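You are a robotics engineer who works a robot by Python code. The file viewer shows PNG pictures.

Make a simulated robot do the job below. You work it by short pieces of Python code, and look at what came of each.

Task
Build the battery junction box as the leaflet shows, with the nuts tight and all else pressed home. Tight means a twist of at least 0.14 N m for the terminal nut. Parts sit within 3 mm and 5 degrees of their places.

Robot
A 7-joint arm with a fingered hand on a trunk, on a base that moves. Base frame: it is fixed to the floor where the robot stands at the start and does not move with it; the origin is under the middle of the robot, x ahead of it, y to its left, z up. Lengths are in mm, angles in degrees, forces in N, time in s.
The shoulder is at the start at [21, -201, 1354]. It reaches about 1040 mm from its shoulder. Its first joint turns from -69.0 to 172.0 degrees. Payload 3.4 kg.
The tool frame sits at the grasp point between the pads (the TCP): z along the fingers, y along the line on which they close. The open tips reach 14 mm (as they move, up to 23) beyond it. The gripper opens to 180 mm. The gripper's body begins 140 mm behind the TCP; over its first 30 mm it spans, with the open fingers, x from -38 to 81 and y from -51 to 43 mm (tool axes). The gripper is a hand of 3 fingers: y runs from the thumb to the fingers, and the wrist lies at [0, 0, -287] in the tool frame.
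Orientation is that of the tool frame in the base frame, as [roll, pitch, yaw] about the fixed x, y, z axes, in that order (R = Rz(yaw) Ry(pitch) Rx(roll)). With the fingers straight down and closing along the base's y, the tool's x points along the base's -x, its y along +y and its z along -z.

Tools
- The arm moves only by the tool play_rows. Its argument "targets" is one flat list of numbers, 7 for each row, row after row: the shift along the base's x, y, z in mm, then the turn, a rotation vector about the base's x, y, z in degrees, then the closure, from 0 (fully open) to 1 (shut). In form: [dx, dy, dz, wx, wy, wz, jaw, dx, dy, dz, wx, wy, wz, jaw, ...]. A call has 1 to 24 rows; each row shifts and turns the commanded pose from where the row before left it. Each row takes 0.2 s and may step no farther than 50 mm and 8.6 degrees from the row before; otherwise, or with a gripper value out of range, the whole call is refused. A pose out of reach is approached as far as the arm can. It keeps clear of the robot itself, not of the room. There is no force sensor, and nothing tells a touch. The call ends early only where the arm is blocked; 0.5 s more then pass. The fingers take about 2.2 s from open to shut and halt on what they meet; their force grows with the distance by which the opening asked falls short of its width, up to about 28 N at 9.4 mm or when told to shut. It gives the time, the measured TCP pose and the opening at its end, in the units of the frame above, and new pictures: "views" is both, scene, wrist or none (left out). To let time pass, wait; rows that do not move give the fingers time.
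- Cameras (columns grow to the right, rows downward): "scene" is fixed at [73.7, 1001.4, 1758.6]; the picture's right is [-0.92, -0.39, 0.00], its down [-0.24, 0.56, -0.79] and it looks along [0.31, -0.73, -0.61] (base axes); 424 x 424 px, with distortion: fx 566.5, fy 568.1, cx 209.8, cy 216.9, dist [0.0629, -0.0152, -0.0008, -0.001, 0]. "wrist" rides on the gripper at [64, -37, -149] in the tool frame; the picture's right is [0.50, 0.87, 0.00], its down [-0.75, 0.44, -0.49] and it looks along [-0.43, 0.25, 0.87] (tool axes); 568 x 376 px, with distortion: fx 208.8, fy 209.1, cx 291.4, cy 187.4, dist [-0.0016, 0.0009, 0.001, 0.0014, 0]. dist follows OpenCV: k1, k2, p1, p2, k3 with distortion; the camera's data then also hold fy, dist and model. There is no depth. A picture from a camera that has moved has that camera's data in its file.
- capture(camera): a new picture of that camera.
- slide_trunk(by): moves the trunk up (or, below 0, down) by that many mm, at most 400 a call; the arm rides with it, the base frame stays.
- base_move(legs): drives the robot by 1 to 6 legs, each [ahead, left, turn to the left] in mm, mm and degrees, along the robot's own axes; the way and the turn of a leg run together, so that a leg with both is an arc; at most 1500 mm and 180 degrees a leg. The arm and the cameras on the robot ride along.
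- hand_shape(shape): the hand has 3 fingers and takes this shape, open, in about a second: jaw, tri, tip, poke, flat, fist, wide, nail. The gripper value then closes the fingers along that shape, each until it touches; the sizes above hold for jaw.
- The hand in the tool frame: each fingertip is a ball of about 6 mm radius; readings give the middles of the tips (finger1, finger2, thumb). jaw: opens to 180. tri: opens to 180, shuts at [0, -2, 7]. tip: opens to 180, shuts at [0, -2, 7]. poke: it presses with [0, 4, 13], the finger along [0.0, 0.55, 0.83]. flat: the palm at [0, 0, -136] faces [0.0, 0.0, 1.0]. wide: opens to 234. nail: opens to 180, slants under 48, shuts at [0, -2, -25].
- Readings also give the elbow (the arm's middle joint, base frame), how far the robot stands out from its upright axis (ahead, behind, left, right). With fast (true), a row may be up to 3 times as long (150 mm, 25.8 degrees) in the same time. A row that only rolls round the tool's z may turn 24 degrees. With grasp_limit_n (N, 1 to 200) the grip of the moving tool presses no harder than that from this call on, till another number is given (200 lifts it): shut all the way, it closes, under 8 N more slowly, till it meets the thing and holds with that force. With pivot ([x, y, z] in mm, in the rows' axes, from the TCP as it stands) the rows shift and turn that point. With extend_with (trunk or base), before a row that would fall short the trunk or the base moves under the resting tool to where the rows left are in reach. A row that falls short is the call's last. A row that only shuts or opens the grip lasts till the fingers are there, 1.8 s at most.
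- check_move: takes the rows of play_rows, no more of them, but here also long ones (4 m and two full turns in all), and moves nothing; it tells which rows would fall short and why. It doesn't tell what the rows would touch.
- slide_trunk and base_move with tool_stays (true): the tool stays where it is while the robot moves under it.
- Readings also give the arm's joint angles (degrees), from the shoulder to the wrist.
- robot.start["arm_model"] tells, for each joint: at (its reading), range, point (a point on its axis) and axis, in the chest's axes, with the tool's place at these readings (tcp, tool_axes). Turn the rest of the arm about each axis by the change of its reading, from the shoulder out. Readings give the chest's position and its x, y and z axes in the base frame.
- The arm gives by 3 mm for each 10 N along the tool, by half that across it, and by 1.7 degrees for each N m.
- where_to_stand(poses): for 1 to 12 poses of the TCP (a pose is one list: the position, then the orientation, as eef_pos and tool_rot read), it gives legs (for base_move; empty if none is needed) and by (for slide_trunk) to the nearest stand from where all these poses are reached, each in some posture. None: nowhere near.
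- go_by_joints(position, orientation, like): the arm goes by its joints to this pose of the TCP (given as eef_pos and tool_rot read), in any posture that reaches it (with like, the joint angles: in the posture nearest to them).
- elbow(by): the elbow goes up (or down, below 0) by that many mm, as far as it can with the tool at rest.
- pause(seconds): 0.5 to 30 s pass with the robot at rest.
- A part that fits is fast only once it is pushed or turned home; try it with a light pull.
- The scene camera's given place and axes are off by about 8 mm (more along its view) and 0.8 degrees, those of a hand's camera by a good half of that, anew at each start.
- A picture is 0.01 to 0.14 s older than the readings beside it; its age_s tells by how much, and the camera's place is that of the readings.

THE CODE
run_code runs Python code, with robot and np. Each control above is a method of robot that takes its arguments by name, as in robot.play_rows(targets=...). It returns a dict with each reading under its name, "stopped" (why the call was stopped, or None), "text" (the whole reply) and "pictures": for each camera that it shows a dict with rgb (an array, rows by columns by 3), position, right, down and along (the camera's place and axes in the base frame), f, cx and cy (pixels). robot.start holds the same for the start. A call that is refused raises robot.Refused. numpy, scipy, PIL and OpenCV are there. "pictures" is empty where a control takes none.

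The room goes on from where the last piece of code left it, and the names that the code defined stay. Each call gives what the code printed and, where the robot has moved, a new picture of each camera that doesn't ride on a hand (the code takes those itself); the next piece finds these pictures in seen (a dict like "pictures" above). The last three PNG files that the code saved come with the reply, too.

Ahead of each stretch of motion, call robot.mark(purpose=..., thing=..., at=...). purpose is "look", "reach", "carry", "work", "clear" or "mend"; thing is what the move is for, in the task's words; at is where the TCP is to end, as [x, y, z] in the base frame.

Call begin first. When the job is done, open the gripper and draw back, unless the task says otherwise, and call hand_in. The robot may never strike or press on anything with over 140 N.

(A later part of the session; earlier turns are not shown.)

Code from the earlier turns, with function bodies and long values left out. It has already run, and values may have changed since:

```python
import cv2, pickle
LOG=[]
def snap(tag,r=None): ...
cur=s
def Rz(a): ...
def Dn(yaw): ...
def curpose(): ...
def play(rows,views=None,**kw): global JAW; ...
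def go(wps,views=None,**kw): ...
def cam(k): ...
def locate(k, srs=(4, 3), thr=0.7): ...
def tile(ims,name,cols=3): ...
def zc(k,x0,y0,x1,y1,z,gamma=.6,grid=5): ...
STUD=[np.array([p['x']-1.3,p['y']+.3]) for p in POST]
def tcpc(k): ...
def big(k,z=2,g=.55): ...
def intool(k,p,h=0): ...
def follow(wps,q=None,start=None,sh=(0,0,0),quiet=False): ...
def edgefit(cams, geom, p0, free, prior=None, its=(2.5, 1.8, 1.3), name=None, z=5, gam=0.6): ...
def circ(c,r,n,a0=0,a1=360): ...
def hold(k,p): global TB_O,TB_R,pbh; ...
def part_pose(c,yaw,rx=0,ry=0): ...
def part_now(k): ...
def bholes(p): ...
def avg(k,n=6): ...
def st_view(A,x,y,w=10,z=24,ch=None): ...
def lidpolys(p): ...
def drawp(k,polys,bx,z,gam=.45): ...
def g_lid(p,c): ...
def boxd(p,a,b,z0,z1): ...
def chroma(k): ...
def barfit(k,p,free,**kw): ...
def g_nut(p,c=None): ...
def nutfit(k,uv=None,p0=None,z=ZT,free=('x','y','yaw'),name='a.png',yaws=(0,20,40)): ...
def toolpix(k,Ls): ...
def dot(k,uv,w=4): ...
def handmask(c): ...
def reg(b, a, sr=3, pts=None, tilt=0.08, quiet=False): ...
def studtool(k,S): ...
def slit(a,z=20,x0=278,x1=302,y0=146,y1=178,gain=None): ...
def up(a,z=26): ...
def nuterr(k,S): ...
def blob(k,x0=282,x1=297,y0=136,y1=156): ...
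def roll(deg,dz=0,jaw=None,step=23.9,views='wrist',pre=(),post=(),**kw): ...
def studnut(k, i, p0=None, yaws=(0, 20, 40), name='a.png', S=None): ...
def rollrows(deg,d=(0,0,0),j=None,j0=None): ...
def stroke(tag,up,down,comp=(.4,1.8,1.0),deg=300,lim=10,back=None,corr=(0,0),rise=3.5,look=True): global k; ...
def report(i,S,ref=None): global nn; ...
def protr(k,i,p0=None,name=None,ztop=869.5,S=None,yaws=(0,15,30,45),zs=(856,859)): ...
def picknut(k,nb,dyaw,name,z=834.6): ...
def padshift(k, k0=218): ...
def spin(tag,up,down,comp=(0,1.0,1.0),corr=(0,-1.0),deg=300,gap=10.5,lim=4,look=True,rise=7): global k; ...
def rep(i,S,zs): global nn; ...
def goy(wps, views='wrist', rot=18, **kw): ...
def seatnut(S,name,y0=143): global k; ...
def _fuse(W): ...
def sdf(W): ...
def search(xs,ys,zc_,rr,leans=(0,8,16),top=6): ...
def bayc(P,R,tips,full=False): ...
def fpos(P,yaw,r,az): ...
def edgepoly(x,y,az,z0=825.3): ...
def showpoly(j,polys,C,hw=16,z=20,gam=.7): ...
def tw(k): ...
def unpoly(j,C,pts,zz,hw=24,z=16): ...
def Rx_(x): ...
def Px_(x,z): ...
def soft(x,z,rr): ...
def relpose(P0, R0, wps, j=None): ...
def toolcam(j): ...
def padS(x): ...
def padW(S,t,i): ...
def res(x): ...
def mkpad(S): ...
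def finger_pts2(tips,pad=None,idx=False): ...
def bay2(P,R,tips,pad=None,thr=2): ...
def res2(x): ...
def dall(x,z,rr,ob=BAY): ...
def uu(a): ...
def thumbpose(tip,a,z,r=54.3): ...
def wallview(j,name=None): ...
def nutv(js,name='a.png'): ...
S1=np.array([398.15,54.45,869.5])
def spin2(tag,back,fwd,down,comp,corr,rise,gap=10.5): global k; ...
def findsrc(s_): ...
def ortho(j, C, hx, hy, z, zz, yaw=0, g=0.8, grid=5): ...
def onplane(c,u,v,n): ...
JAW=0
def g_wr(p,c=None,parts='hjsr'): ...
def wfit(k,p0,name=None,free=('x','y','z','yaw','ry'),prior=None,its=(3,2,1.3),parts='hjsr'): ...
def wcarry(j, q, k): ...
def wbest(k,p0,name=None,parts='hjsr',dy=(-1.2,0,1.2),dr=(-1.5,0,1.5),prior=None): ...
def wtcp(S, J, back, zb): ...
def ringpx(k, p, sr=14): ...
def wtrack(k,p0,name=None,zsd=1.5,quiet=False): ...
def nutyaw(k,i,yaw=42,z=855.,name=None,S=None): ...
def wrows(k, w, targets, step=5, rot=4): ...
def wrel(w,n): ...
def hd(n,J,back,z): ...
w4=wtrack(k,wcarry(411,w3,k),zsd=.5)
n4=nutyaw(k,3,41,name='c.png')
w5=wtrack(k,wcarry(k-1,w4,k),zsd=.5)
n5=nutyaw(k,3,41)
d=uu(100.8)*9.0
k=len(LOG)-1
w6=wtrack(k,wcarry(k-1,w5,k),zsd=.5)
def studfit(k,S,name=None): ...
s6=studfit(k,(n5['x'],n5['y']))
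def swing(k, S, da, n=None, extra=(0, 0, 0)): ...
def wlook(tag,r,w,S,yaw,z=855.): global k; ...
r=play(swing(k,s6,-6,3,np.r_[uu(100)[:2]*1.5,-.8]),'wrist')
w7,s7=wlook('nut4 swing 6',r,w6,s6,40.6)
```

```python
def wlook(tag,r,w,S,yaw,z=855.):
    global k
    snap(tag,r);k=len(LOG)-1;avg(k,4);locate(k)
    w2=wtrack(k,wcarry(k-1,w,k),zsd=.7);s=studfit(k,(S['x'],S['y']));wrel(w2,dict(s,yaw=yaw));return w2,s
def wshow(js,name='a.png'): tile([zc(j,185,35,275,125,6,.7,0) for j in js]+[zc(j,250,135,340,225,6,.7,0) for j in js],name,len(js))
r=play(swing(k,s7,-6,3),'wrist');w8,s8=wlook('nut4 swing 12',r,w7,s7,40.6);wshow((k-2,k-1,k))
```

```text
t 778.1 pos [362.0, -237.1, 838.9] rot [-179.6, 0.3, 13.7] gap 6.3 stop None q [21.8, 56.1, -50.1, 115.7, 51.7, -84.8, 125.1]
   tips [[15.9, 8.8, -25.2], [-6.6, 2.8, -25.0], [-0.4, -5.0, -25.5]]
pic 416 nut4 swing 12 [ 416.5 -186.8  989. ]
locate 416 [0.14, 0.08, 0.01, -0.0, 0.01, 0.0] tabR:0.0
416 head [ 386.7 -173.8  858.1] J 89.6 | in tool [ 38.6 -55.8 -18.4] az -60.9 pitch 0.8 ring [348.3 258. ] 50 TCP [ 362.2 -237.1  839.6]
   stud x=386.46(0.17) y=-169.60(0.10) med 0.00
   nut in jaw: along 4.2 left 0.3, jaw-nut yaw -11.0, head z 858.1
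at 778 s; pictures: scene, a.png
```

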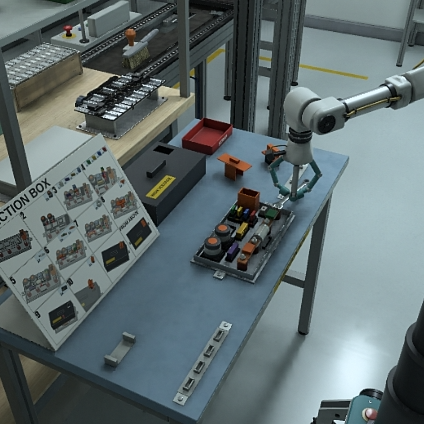

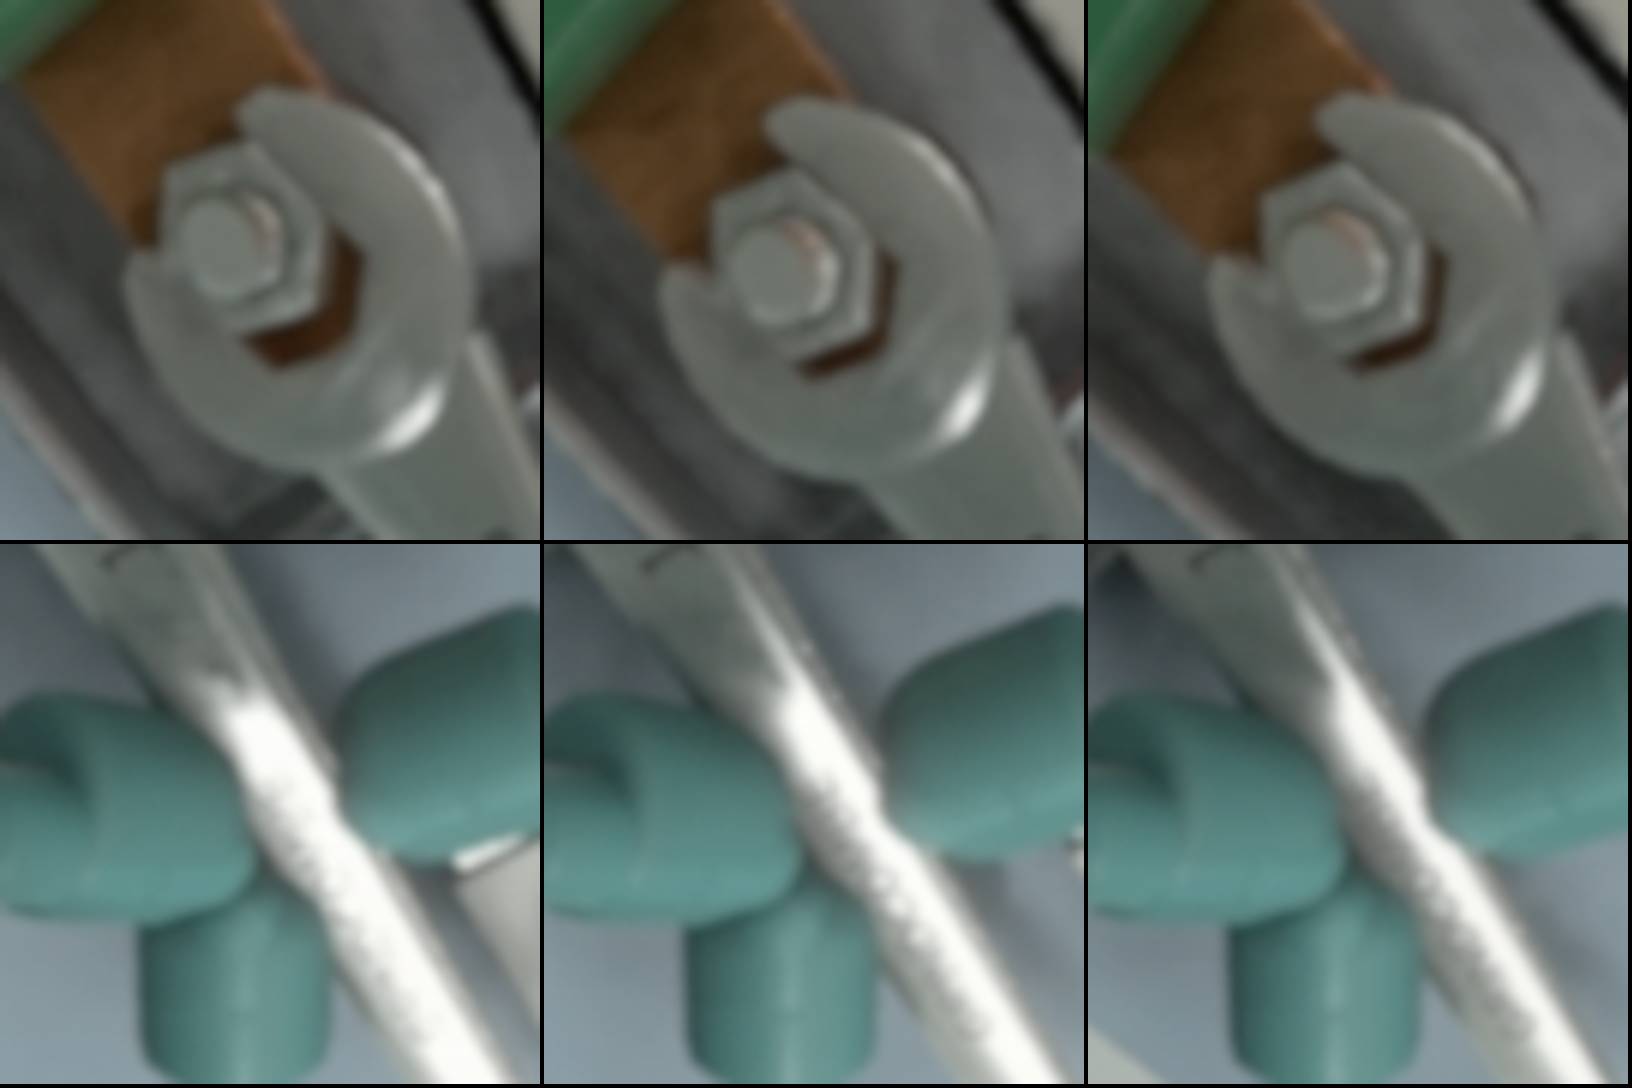

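```python
r=play(swing(k,s8,-8,4),'wrist');w9,s9=wlook('nut4 swing 20',r,w8,s8,40.6);wshow((k-2,k-1,k))
```

```text
t 779.3 pos [352.5, -233.9, 838.8] rot [-179.8, 0.3, 5.5] gap 6.4 stop None q [20.6, 56.3, -50.0, 117.1, 50.7, -84.8, 134.3]
   tips [[15.9, 8.8, -25.2], [-6.6, 2.8, -25.0], [-0.4, -5.0, -25.5]]
pic 417 nut4 swing 20 [ 414.6 -190.   987.8]
locate 417 [0.57, 0.51, 0.13, -0.02, 0.02, 0.02] tabR:0.1
417 head [ 386.3 -173.5  857.5] J 82.1 | in tool [ 38.1 -56.3 -18.9] az -61.6 pitch 1.3 ring [349.2 256.9] 42 TCP [ 353.7 -233.2  838.6]
   stud x=386.58(0.13) y=-169.47(0.11) med 0.03
   nut in jaw: along 4.1 left 0.2, jaw-nut yaw -18.5, head z 857.5
at 779 s; pictures: scene, a.png
```

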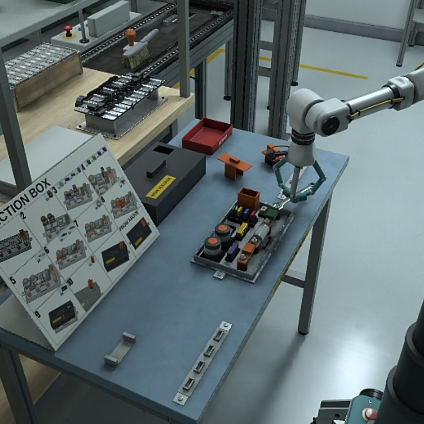

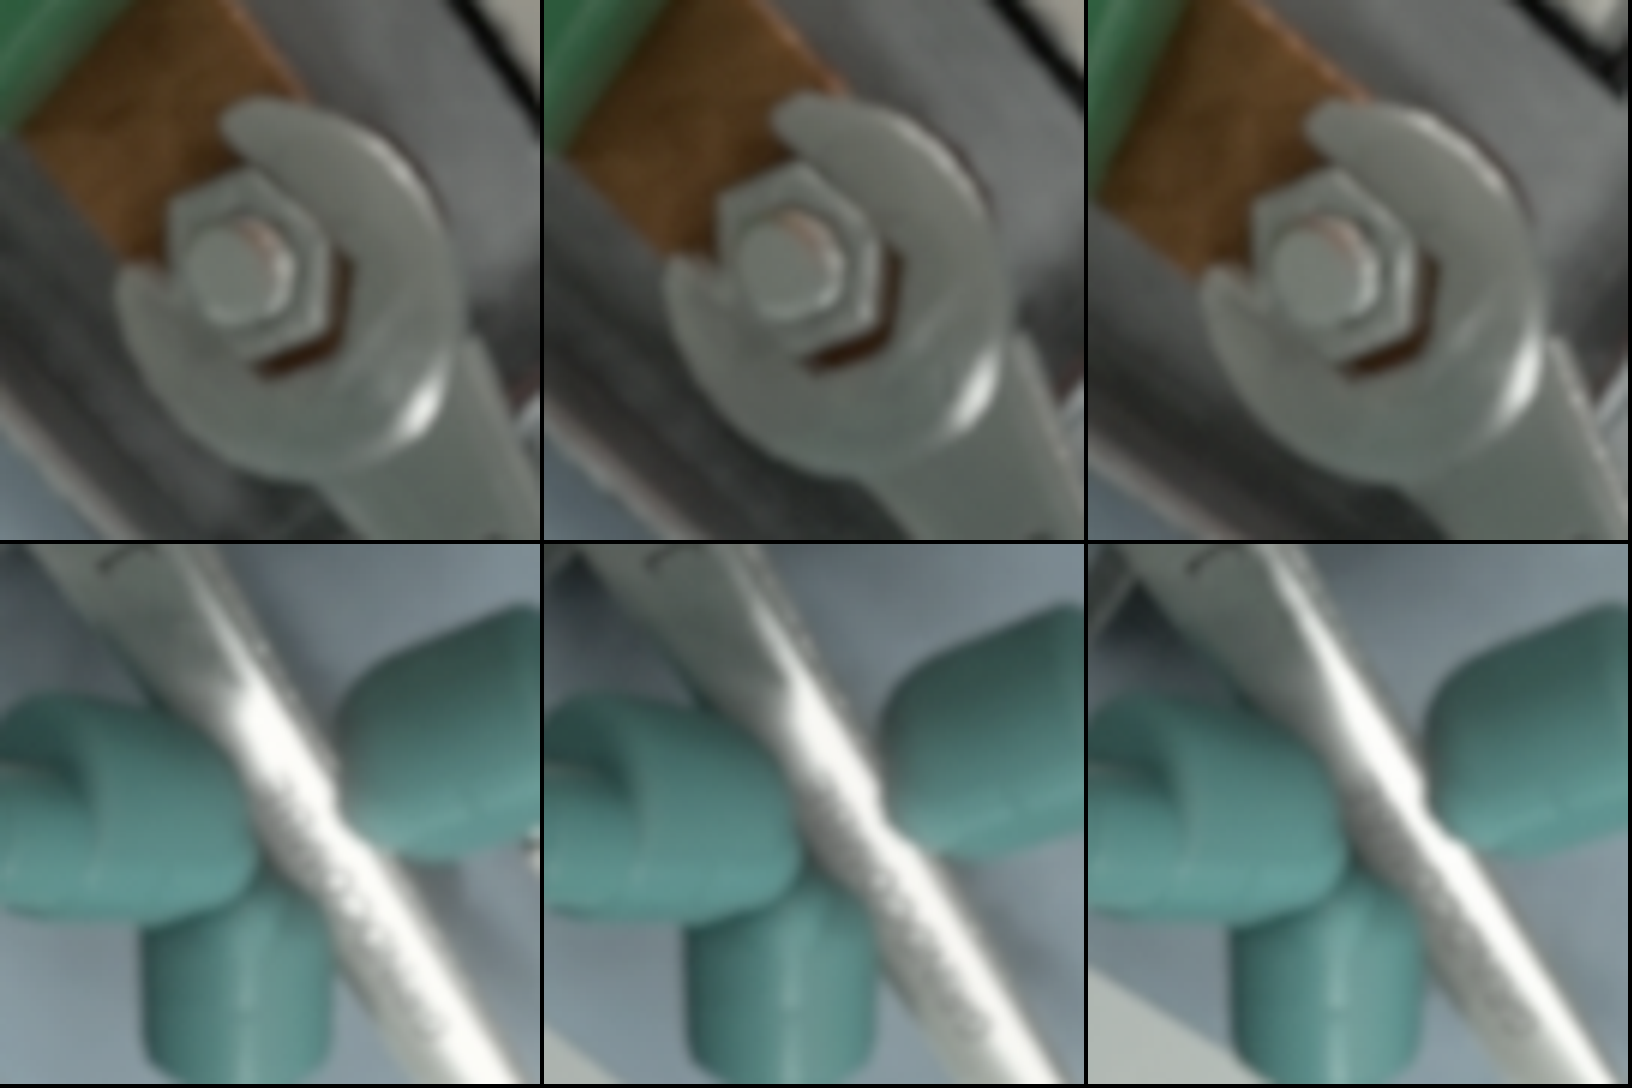

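```python
def fshift(a,b,box):
    x0,y0,x1,y1=box;f=lambda j:cv2.GaussianBlur((LOG[j]['rgb'].astype('f4')[...,1]-LOG[j]['rgb'].astype('f4')[...,0])/(LOG[j]['rgb'].astype('f4').sum(2)+20)*100,(0,0),.7)
    A=f(a)[y0:y1,x0:x1];B=f(b);M=np.eye(2,3,dtype='f4');M[:,2]=x0,y0
    cc,M=cv2.findTransformECC(A,B,M,cv2.MOTION_TRANSLATION,(3,100,1e-6),None,1);return (M[:,2]-[x0,y0]).round(2)
def fing(a,b): print('   finger1',fshift(a,b,(300,140,385,195)),'thumb',fshift(a,b,(220,155,285,203)),'finger2',fshift(a,b,(268,200,312,255)))
for j in range(411,k+1): print(j,end='');fing(411,j)
r=play(swing(k,s9,-12,5),'wrist');w10,s10=wlook('nut4 swing 32',r,w9,s9,40.6);wshow((k-2,k-1,k));fing(411,k)
```

```text
411   finger1 [0. 0.] thumb [0. 0.] finger2 [0. 0.]
412   finger1 [-0.  -0.2] thumb [0.  0.1] finger2 [ 0. -0.]
413   finger1 [-0.  -0.2] thumb [-0.   0.1] finger2 [-0.  -0.1]
414   finger1 [-0.  -0.2] thumb [-0.   0.1] finger2 [-0. -0.]
415   finger1 [ 0.4 -0.3] thumb [0.3 0.1] finger2 [ 0.4 -0.1]
416   finger1 [ 0.1 -0.1] thumb [0.3 0. ] finger2 [ 0.4 -0.2]
417   finger1 [ 0.3 -0.2] thumb [ 0.3 -0.1] finger2 [ 0.8 -0.3]
t 780.8 pos [341.4, -226.0, 840.0] rot [180.0, 0.2, -6.5] gap 6.4 stop None q [17.6, 55.7, -48.0, 119.4, 48.7, -86.2, 147.3]
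   tips [[15.9, 8.8, -25.2], [-4.5, 2.5, -23.9], [-0.4, -5.0, -25.5]]
pic 418 nut4 swing 32 [ 408.5 -196.4  988.8]
locate 418 [0.32, -1.09, 0.32, 0.03, 0.01, -0.02] tabR:0.2 stripb:0.7
418 head [ 385.3 -173.3  856.5] J 70.8 | in tool [ 37.7 -57.  -17.9] az -62.3 pitch 0.8 ring [350.6 256.5] 54 TCP [ 341.3 -225.7  838.6]
   stud x=386.47(0.10) y=-169.64(0.10) med 0.06
   nut in jaw: along 3.8 left 0.1, jaw-nut yaw -29.8, head z 856.5
   finger1 [ 0.5 -1. ] thumb [ 0.6 -0.4] finger2 [ 1.  -0.7]
at 781 s; pictures: scene, a.png
```

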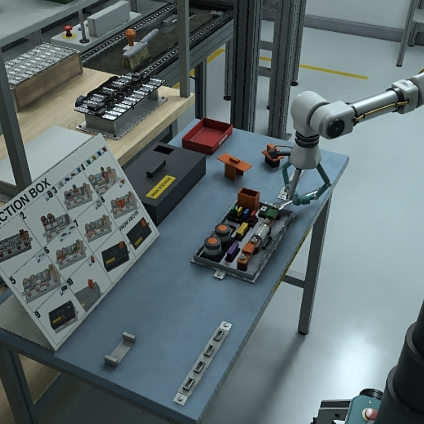

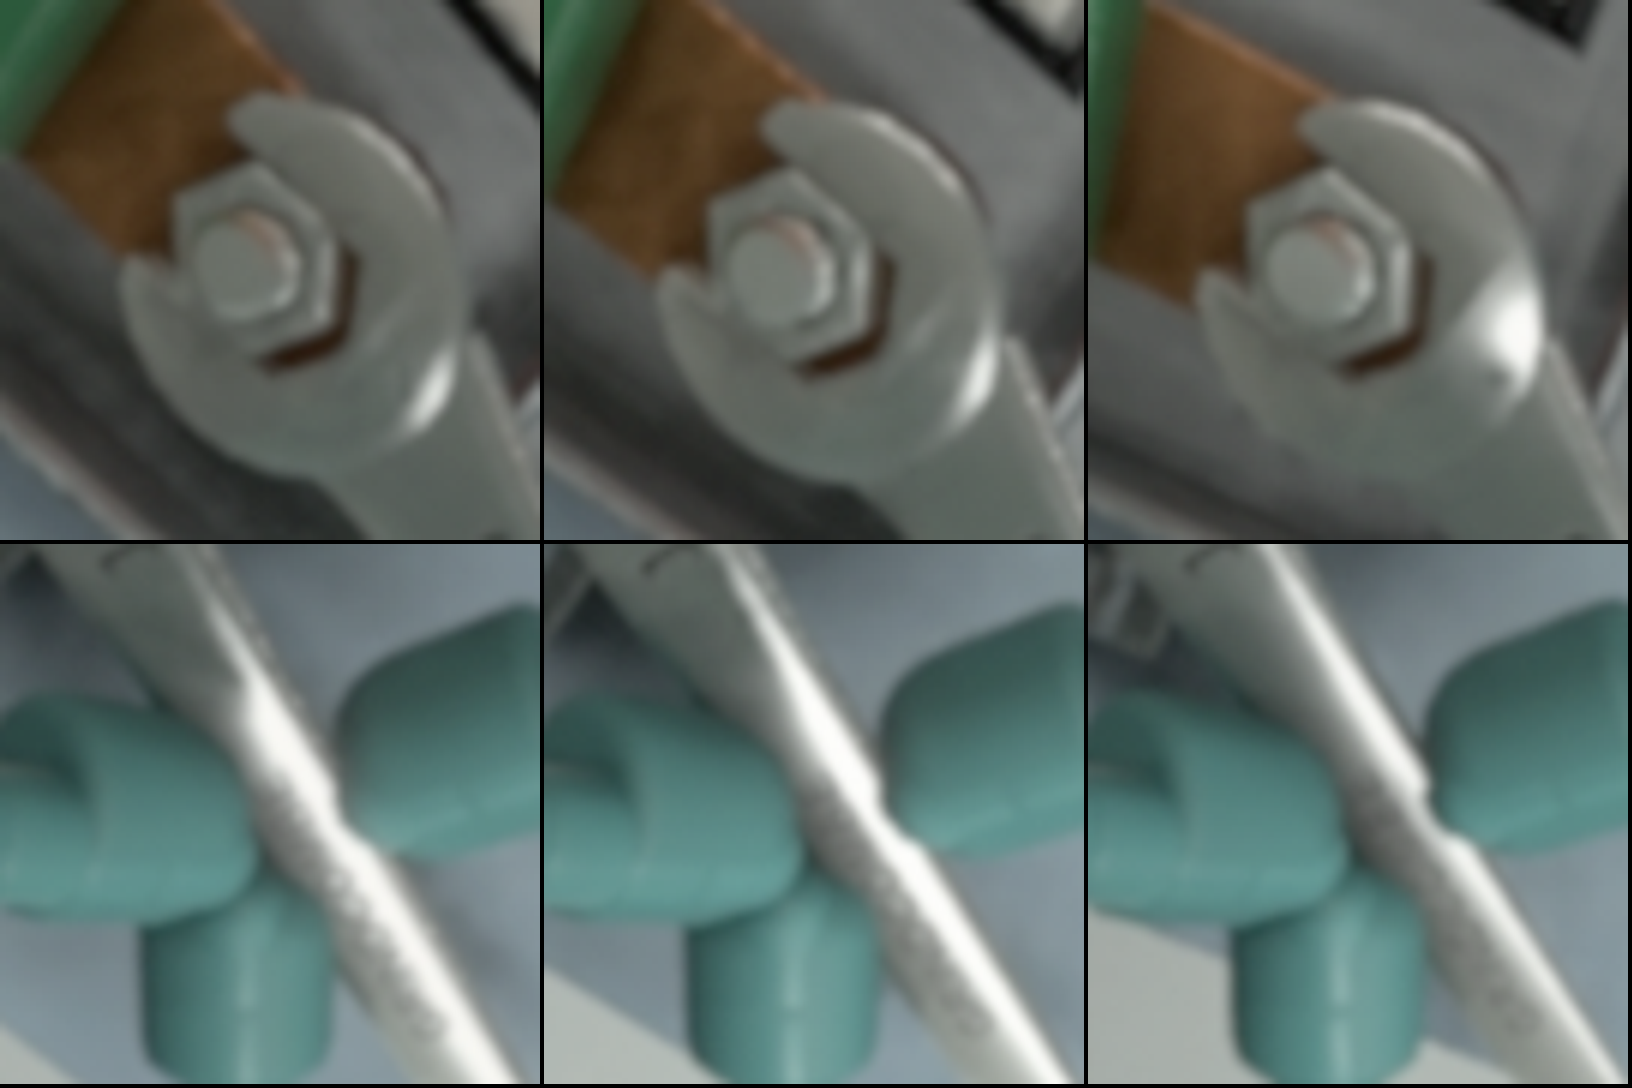

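```python
r=play(swing(k,s10,-12,5),'wrist');w11,s11=wlook('nut4 swing 44',r,w10,s10,40.6);wshow((k-2,k-1,k));fing(411,k)
```

```text
t 782.3 pos [331.5, -216.6, 838.3] rot [-179.9, 0.2, -18.5] gap 6.4 stop None q [15.0, 54.4, -46.0, 121.1, 47.0, -87.9, 160.0]
   tips [[16.6, 8.8, -25.2], [-4.5, 2.5, -23.9], [-0.4, -5.0, -25.5]]
pic 419 nut4 swing 44 [ 403.2 -201.6  989. ]
locate 419 [0.08, -1.67, -0.33, 0.04, -0.03, 0.1] stripb:0.1 pc3:0.2
419 head [ 385.2 -172.6  856.7] J 60.2 | in tool [ 36.4 -57.7 -17.7] az -63.8 pitch 0.1 ring [353.8 256.2] 36 TCP [ 332.3 -215.5  839. ]
   stud x=387.11(0.10) y=-169.13(0.12) med 0.09
   nut in jaw: along 3.9 left 0.1, jaw-nut yaw 19.6, head z 856.7
   finger1 [ 0.8 -1.9] thumb [ 0.8 -0.1] finger2 [ 1.4 -0.9]
at 782 s; pictures: scene, a.png
```

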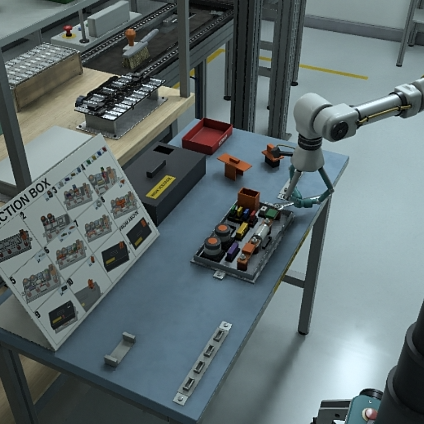

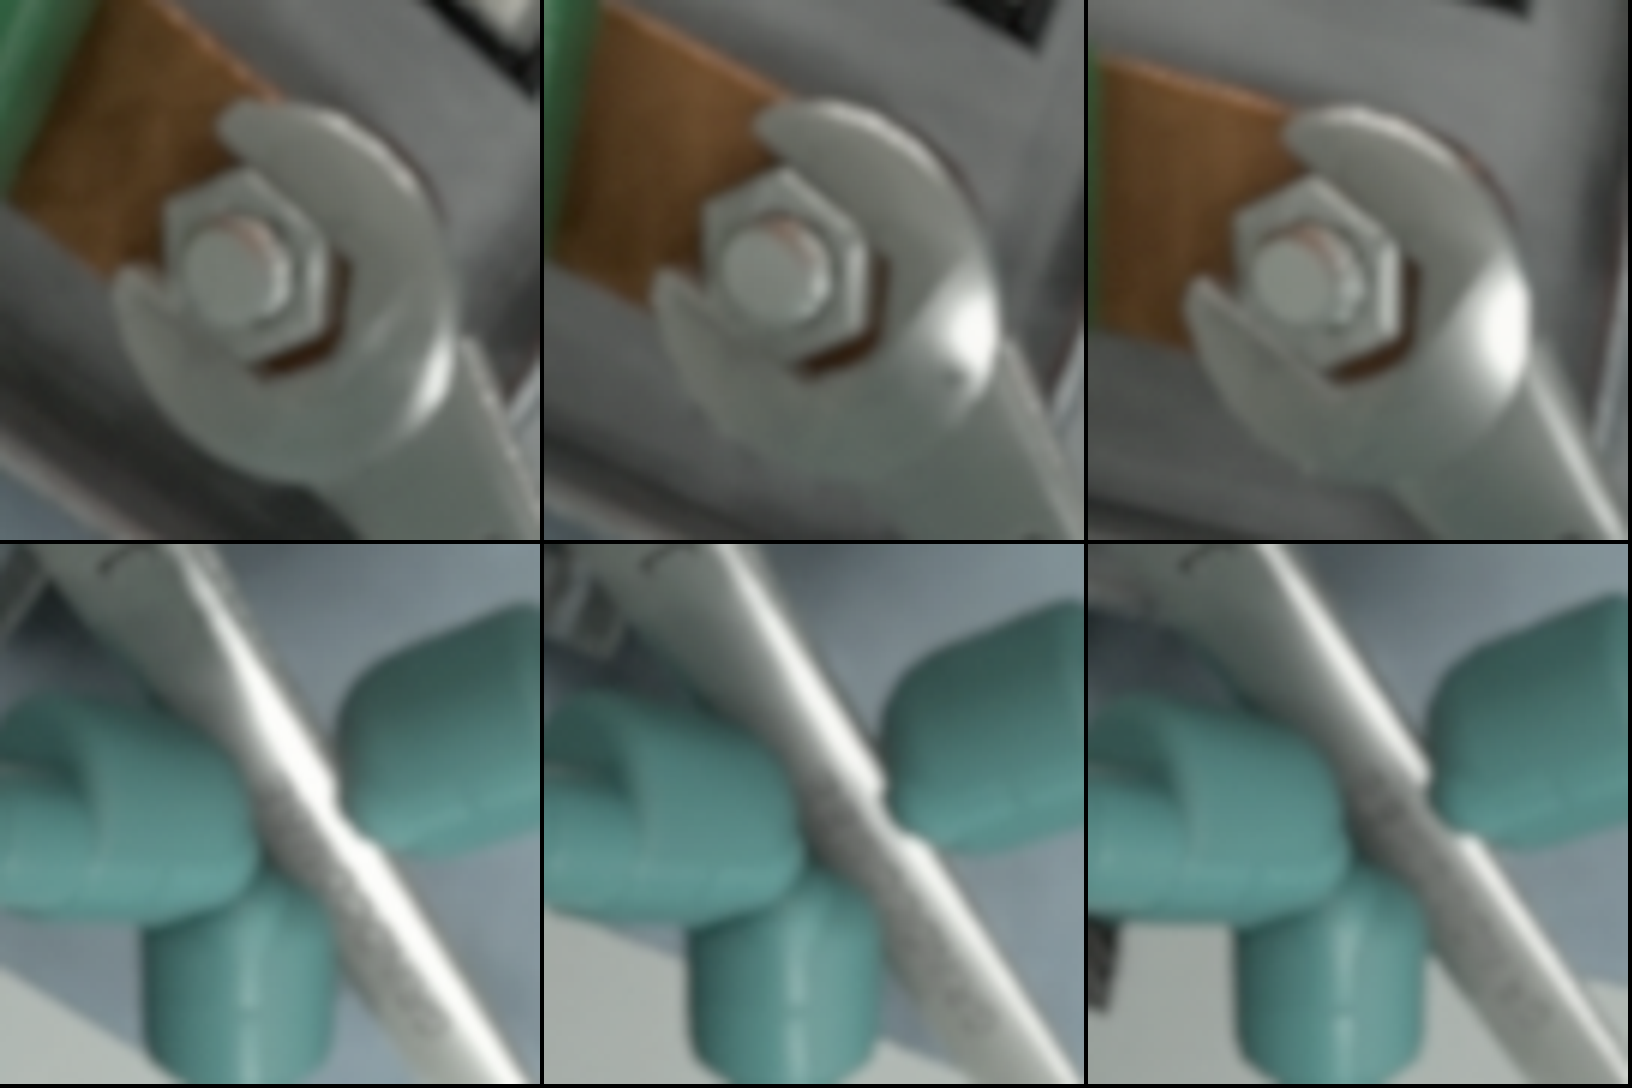

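```python
robot.mark(purpose='clear',thing='terminal nut',at=[325,-238,840])
r=play(swing(k,s11,6.5,3),'wrist');w12,s12=wlook('nut4 eased',r,w11,s11,5);wshow((k-2,k-1,k));fing(411,k)
```

```text
t 783.4 pos [334.5, -220.3, 837.7] rot [-179.8, 0.5, -12.2] gap 6.3 stop None q [16.2, 54.9, -46.8, 120.2, 47.9, -87.1, 153.3]
   tips [[16.5, 9.7, -25.3], [-4.5, 2.5, -23.9], [-0.4, -5.0, -25.5]]
pic 420 nut4 eased [ 406.3 -198.3  988.2]
locate 420 [-0.26, -0.5, -0.13, 0.03, -0.29, 0.07] tabR:1.2 stripb:0.3 pc3:0.2
420 head [ 384.3 -168.7  857. ] J 65.2 | in tool [ 37.  -59.7 -18. ] az -62.6 pitch 0.1 ring [348.6 257.3] 50 TCP [ 335.2 -218.8  838.9]
   stud x=387.12(0.09) y=-169.22(0.11) med 0.01
   nut in jaw: along 0.7 left -2.8, jaw-nut yaw 0.2, head z 857.0
   finger1 [ 0.2 -0.8] thumb [ 0.6 -0.4] finger2 [ 0.5 -0.8]
at 783 s; pictures: scene, a.png
```

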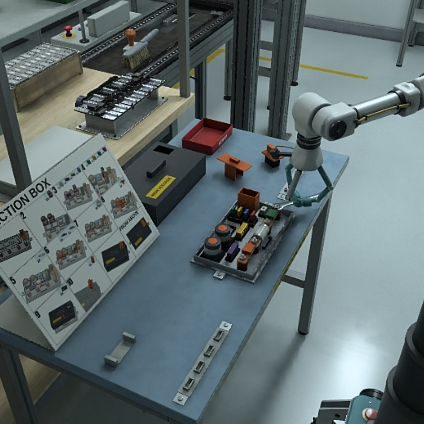

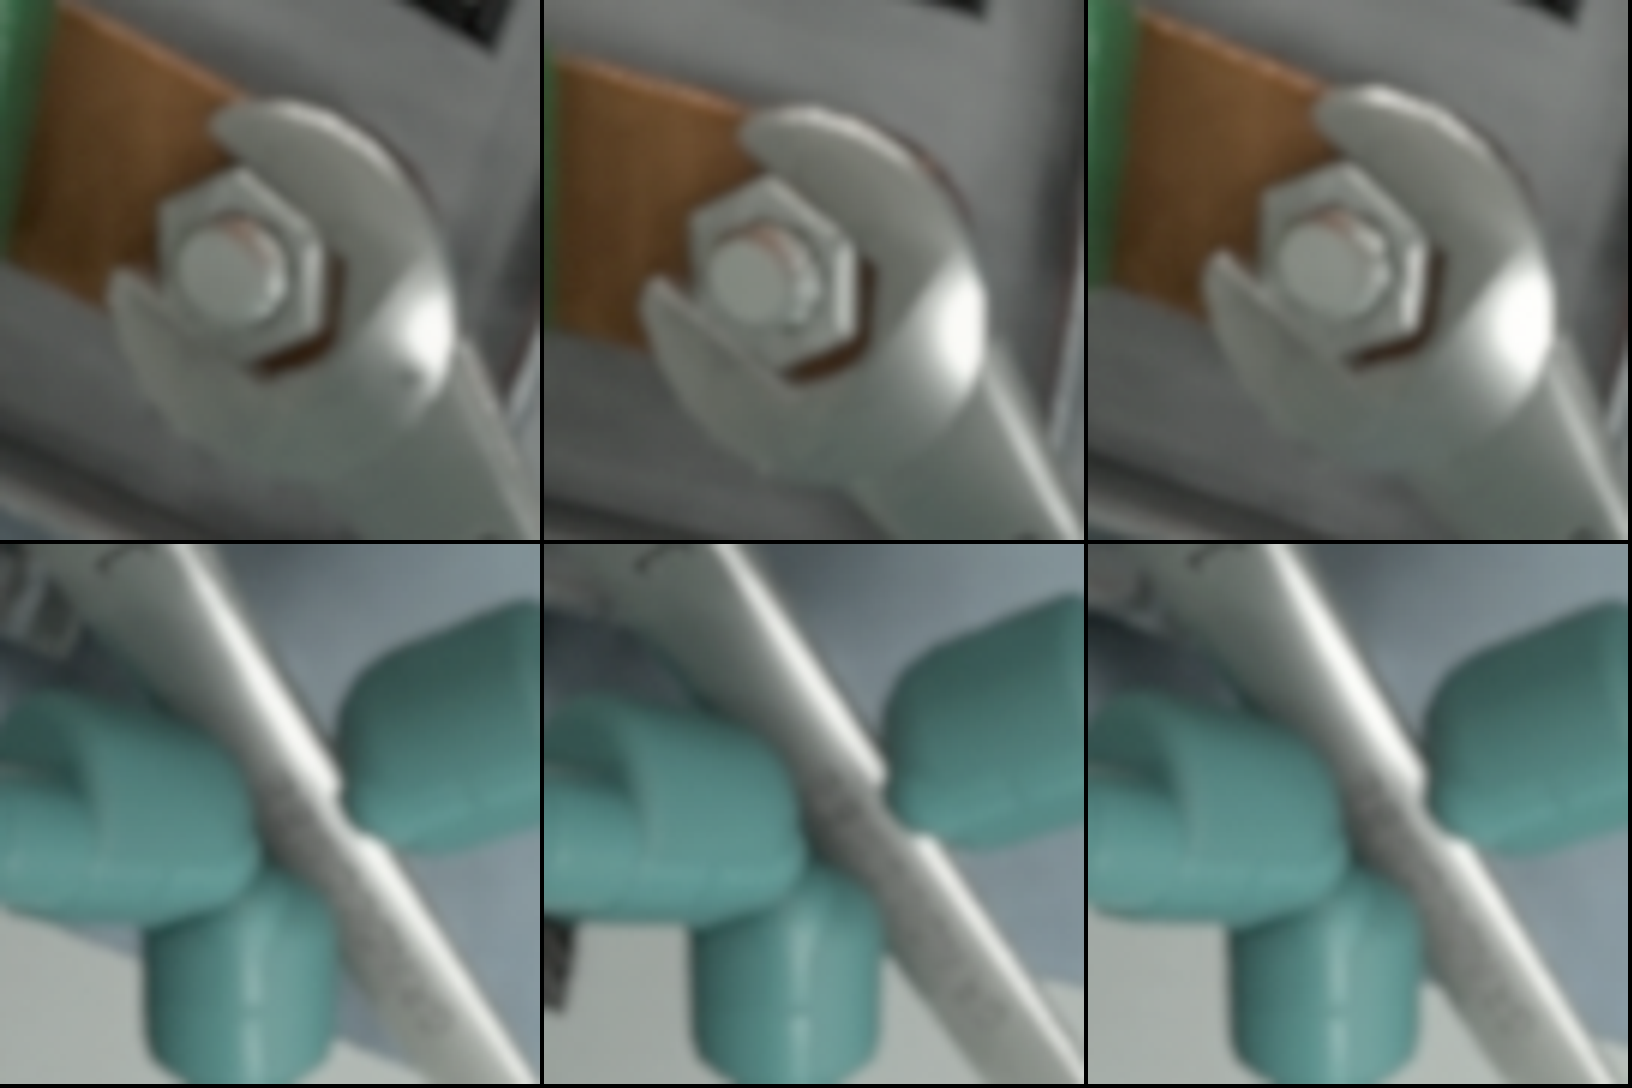

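```python
w12=wtrack(k,wcarry(414,w6,k),'b.png',zsd=.7);wrel(w12,dict(s12,yaw=5));n12=nutyaw(k,3,5,name='c.png',S=(s12['x'],s12['y']))
def pl(j,C,zz,hx=45,hy=30,z=9): return ortho(j,C,hx,hy,z,zz,yaw=87.3)
tile([pl(j,STUD[1],860) for j in (379,301,298,281)],'a.png',2)
for j in (379,301,298,281,256,276): print(j,cam(j)['position'].round(0))
```

```text
420 head [ 385.7 -172.3  856.8] J 63.8 | in tool [ 39.2 -56.4 -17.9] az -61.2 pitch 0.6 ring [348.7 257.3] 51 TCP [ 335.2 -218.8  838.9]
   nut in jaw: along 3.4 left 0.1, jaw-nut yaw -1.2, head z 856.8
420 x=387.06(0.08) y=-169.05(0.08) yaw=5.08(1.64) af=13.55(0.12) med 0.04
379 [ 400.  -16. 1001.]
301 [ 449.   28. 1030.]
298 [ 450.   27. 1030.]
281 [ 457.  -43. 1062.]
256 [ 454. -127. 1062.]
276 [ 447.  -56. 1028.]
at 783 s; pictures: b.png, c.png, a.png
```

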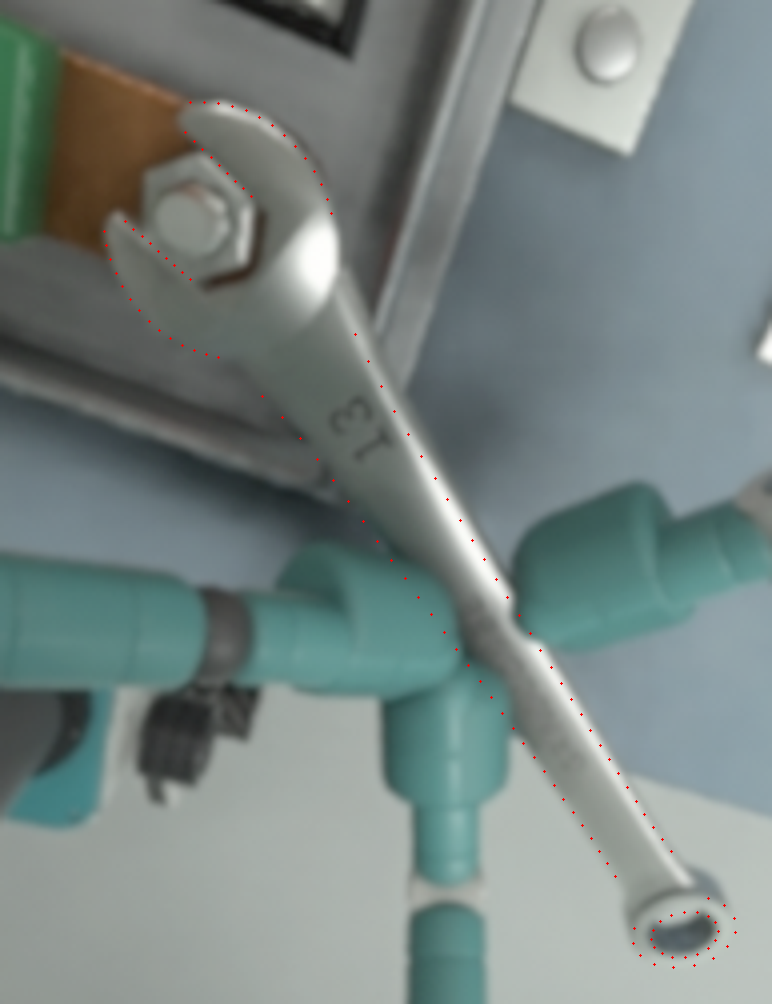

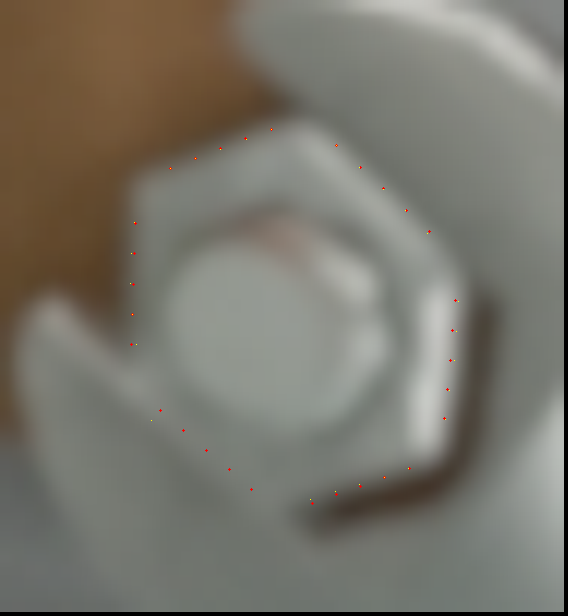

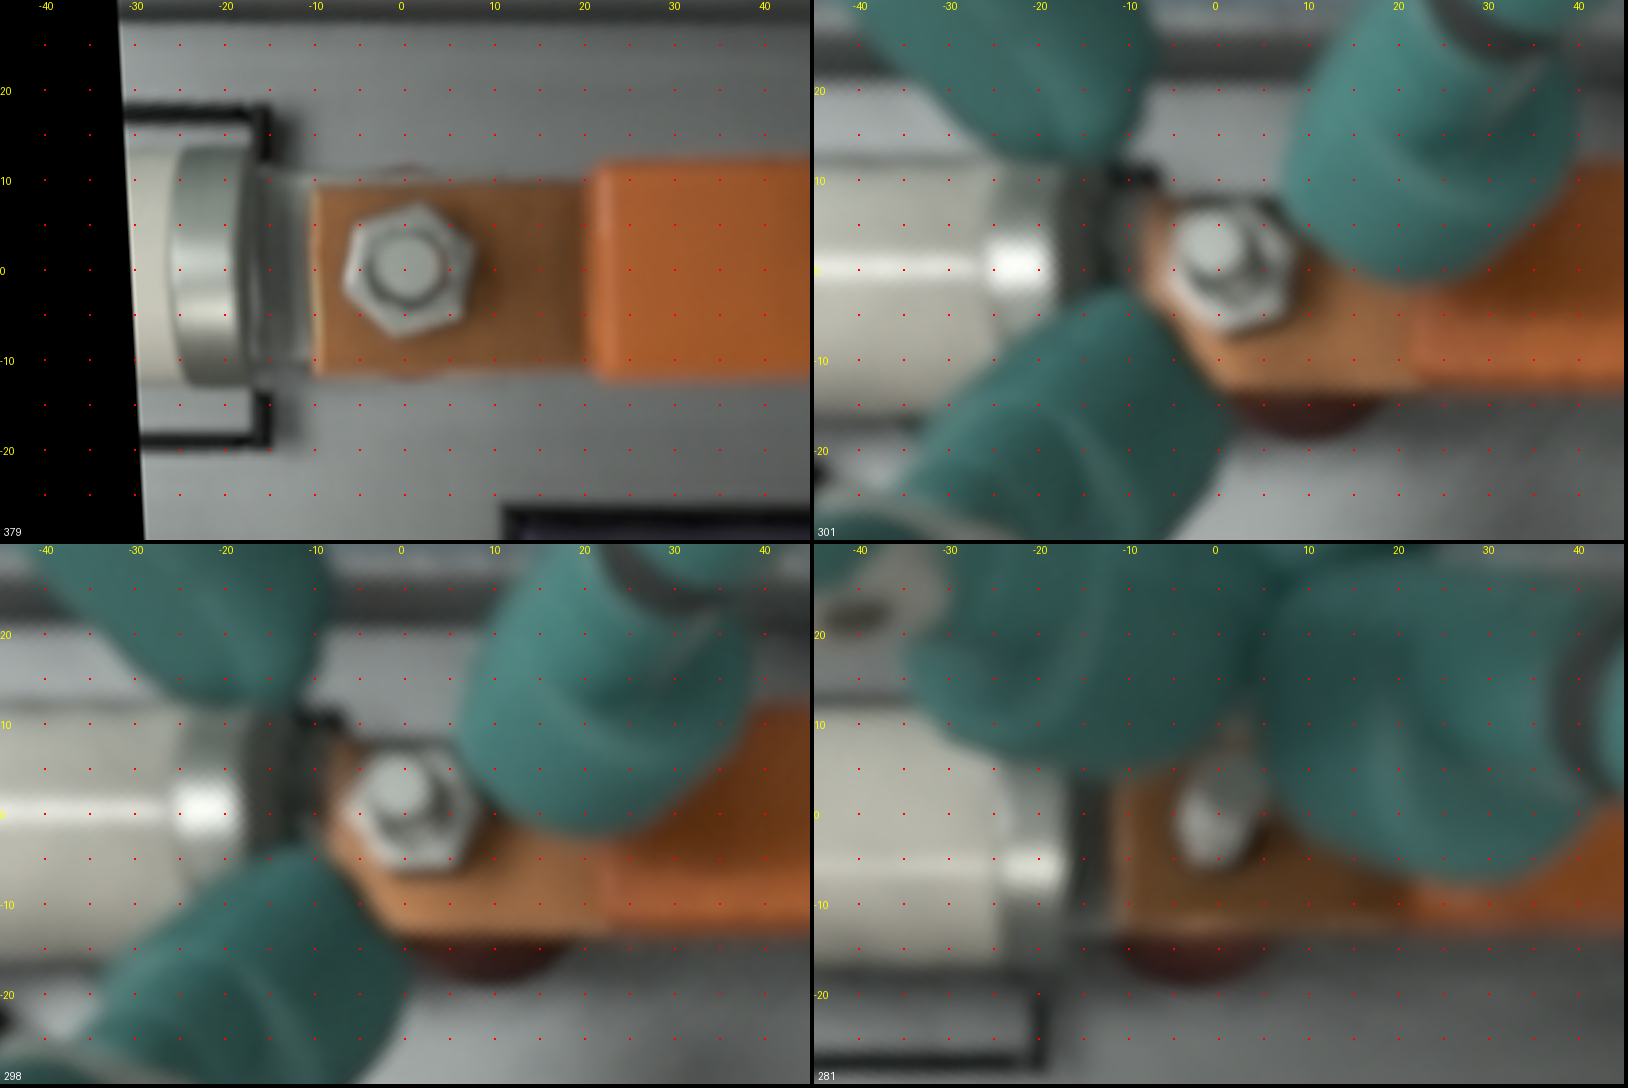

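```python
d=-uu(64.5)*17
r=play([[d[0]*f,d[1]*f,dz,0,0,0,JAW] for f,dz in ((.15,.2),(.25,.3),(.3,.5),(.3,2),(.15,6),(0,9),(0,9))],'wrist');snap('off nut4',r);k=len(LOG)-1;avg(k,4);locate(k)
w13=wtrack(k,wcarry(414,w6,k),'b.png',zsd=.7);n13=nutyaw(k,3,5,name='c.png');wshow((k-1,k))
WH=intool(k,w13);P,R=wtcp(S1,-19.5,30,858.5);print(WH,P)
p0,_=curpose()
wps=[('t%d'%yw,[338,p0[1]+(P[1]-p0[1])*(i+1)/4.2,868],Dn(yw)) for i,yw in enumerate((55,125,195,255))]+[('n1',P,R)]
P2,R2=wtcp(STUD[1],42,3.3,858);P3,R3=wtcp(STUD[2],45,3.3,858);wps+=[('n2',P2,R2),('n3',P3,R3)];follow(wps);
```

```text
t 785.3 pos [326.6, -238.7, 866.9] rot [-179.9, 0.3, -12.2] gap 6.5 stop None q [15.1, 59.4, -43.9, 124.1, 51.2, -87.5, 153.4]
   tips [[16.5, 9.7, -25.3], [-4.5, 2.5, -23.9], [-0.4, -5.0, -25.5]]
pic 421 off nut4 [ 397.4 -216.  1014.7]
locate 421 [-0.01, -0.36, -0.17, 0.03, 0.0, -0.01] stripb:0.0
421 head [ 376.9 -190.9  882.5] J 63.9 | in tool [ 38.8 -56.6 -17.2] az -61.1 pitch -0.0 ring [348.5 257.9] 44 TCP [ 327.  -238.   865.4]
421 x=386.88(0.06) y=-169.41(0.08) yaw=4.24(1.60) af=13.59(0.10) med 0.07
[ 38.8 -56.6 -17.2] [316.9 108.  841.3]
  t55          [ 28.  53. -59. 124.  50. -89.  96.] err 0.0
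  t125         [ 40.  46. -74. 123.  50. -89.  38.] err 0.0
  t195         [ 52.  37. -88. 120.  53. -87. -21.] err 0.0
  t255         [ 61.  25. -98. 115.  57. -83. -71.] err 0.0
  n1           [  60.   23. -102.  113.   54.  -81.  -78.] err 0.0
  n2           [  71.   42. -116.  122.   55.  -67. -146.] err 0.0
  n3           [  73.   54. -119.  124.   55.  -63. -158.] err 0.0
at 785 s; pictures: scene, b.png, c.png, a.png
```

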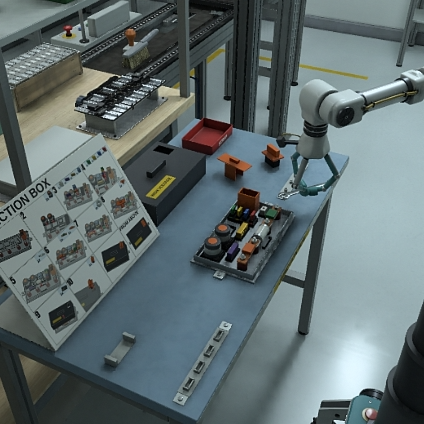

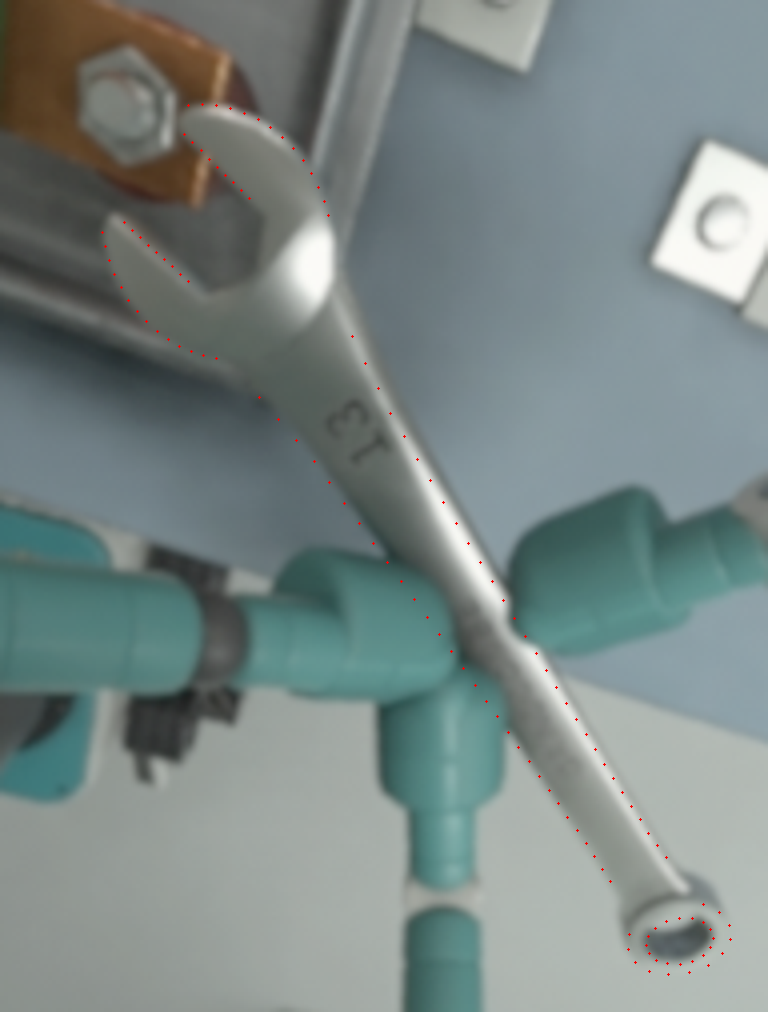

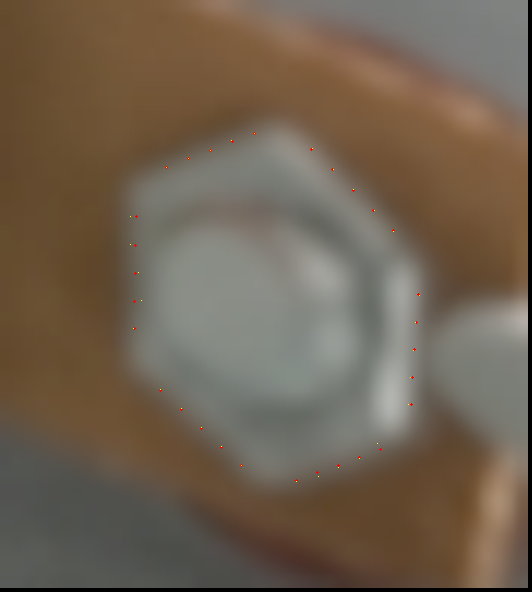

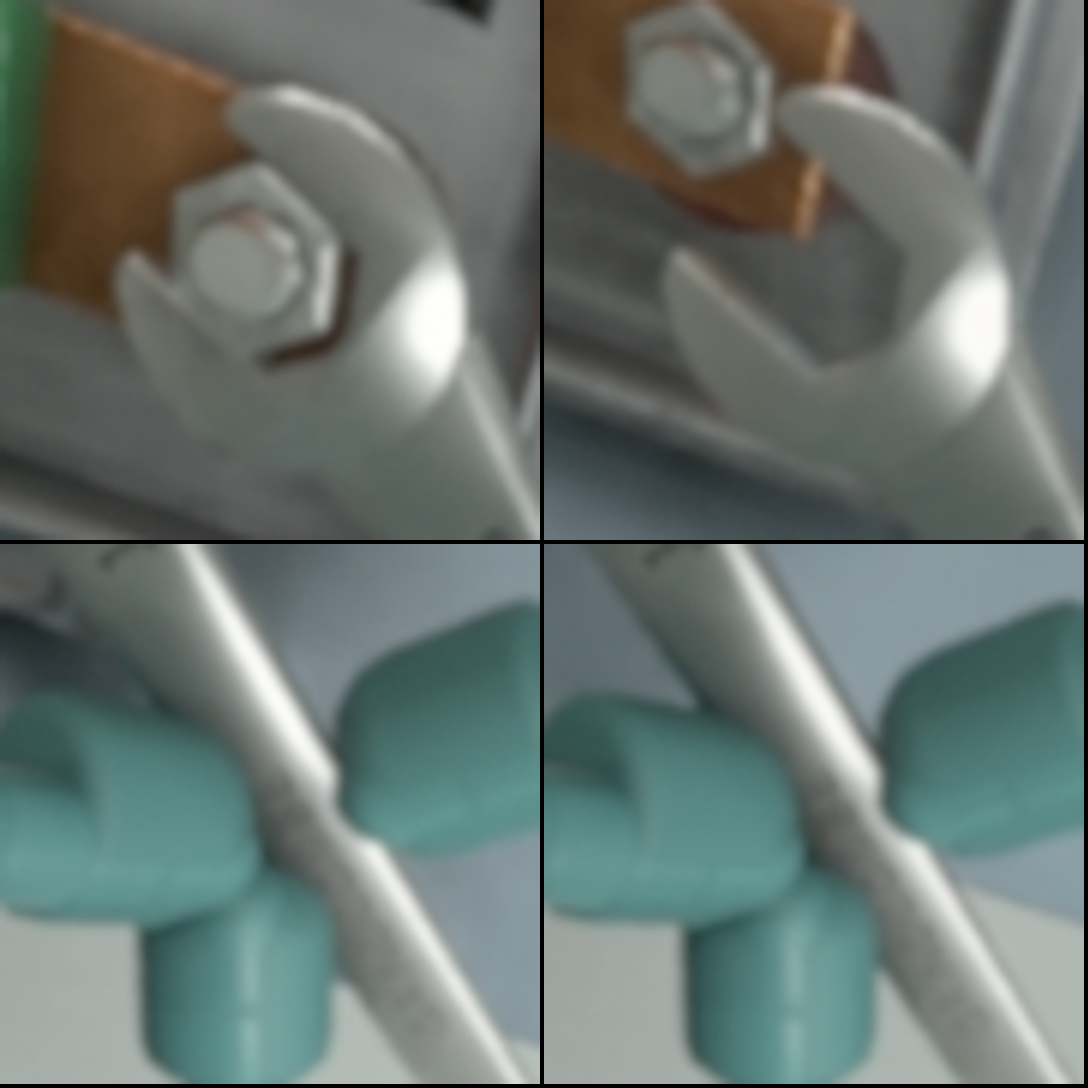

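```python
WH=np.array([38.8,-56.3,-17.8]);WAZ=-61.0;P,R=wtcp(S1,-19.5,27,858.5)
robot.mark(purpose='carry',thing='wrench',at=P.tolist())
p0,R0=curpose();y0=cur['tool_rot'][2];y1=(-19.5-15+WAZ)%360;N=35;wps=[]
for i in range(1,N+1):
    t=i/N;x=p0[0]+(P[0]-p0[0])*t+16*np.sin(np.pi*t);z=867-10*np.clip((t-.88)/.12,0,1)
    wps.append(([x,p0[1]+(P[1]-p0[1])*t,z],Dn(y0+(y1-y0)*t),None,20))
wps+=[(P+[0,0,7],R,None,9),(P,R,None,4)]
r=go(wps,'wrist');snap('wrench before nut1',r);k=len(LOG)-1;avg(k,4);locate(k)
wa=wtrack(k,wcarry(421,w13,k),'b.png',zsd=.7);na=nutyaw(k,0,40,name='c.png',S=S1);wrel(wa,na)
big(k,2,.7).save('a.png')
```

```text
t 790.6 pos [333.2, 0.0, 866.3] rot [179.9, -0.4, 177.8] gap 6.4 stop None q [49.1, 37.2, -85.6, 121.1, 51.7, -89.0, -4.4]
   tips [[16.5, 9.7, -25.3], [-4.5, 2.5, -23.9], [-0.4, -5.0, -25.5]]
t 794.0 pos [320.5, 108.8, 840.4] rot [179.8, 0.0, -95.4] gap 6.4 stop None q [60.4, 21.9, -102.6, 112.7, 55.0, -80.7, -77.3]
   tips [[16.5, 9.7, -25.3], [-4.5, 2.5, -23.9], [-0.4, -5.0, -25.5]]
pic 422 wrench before nut1 [350.8  41.4 990.3]
locate 422 [0.33, -0.12, -1.09, -0.07, -0.04, 0.08] tabL:0.2 slot1:0.1 strip2:0.3
422 head [372.   63.6 858.4] J -19.5 | in tool [ 39.1 -56.4 -16.8] az -61.0 pitch 0.3 ring [348.6 257.1] 15 TCP [319.6 107.9 841.8]
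422 x=397.70(0.07) y=53.70(0.08) yaw=39.25(1.94) af=13.01(0.09) med 0.18
   nut in jaw: along 27.5 left -0.8, jaw-nut yaw 1.3, head z 858.4
at 794 s; pictures: scene, b.png, c.png, a.png
```

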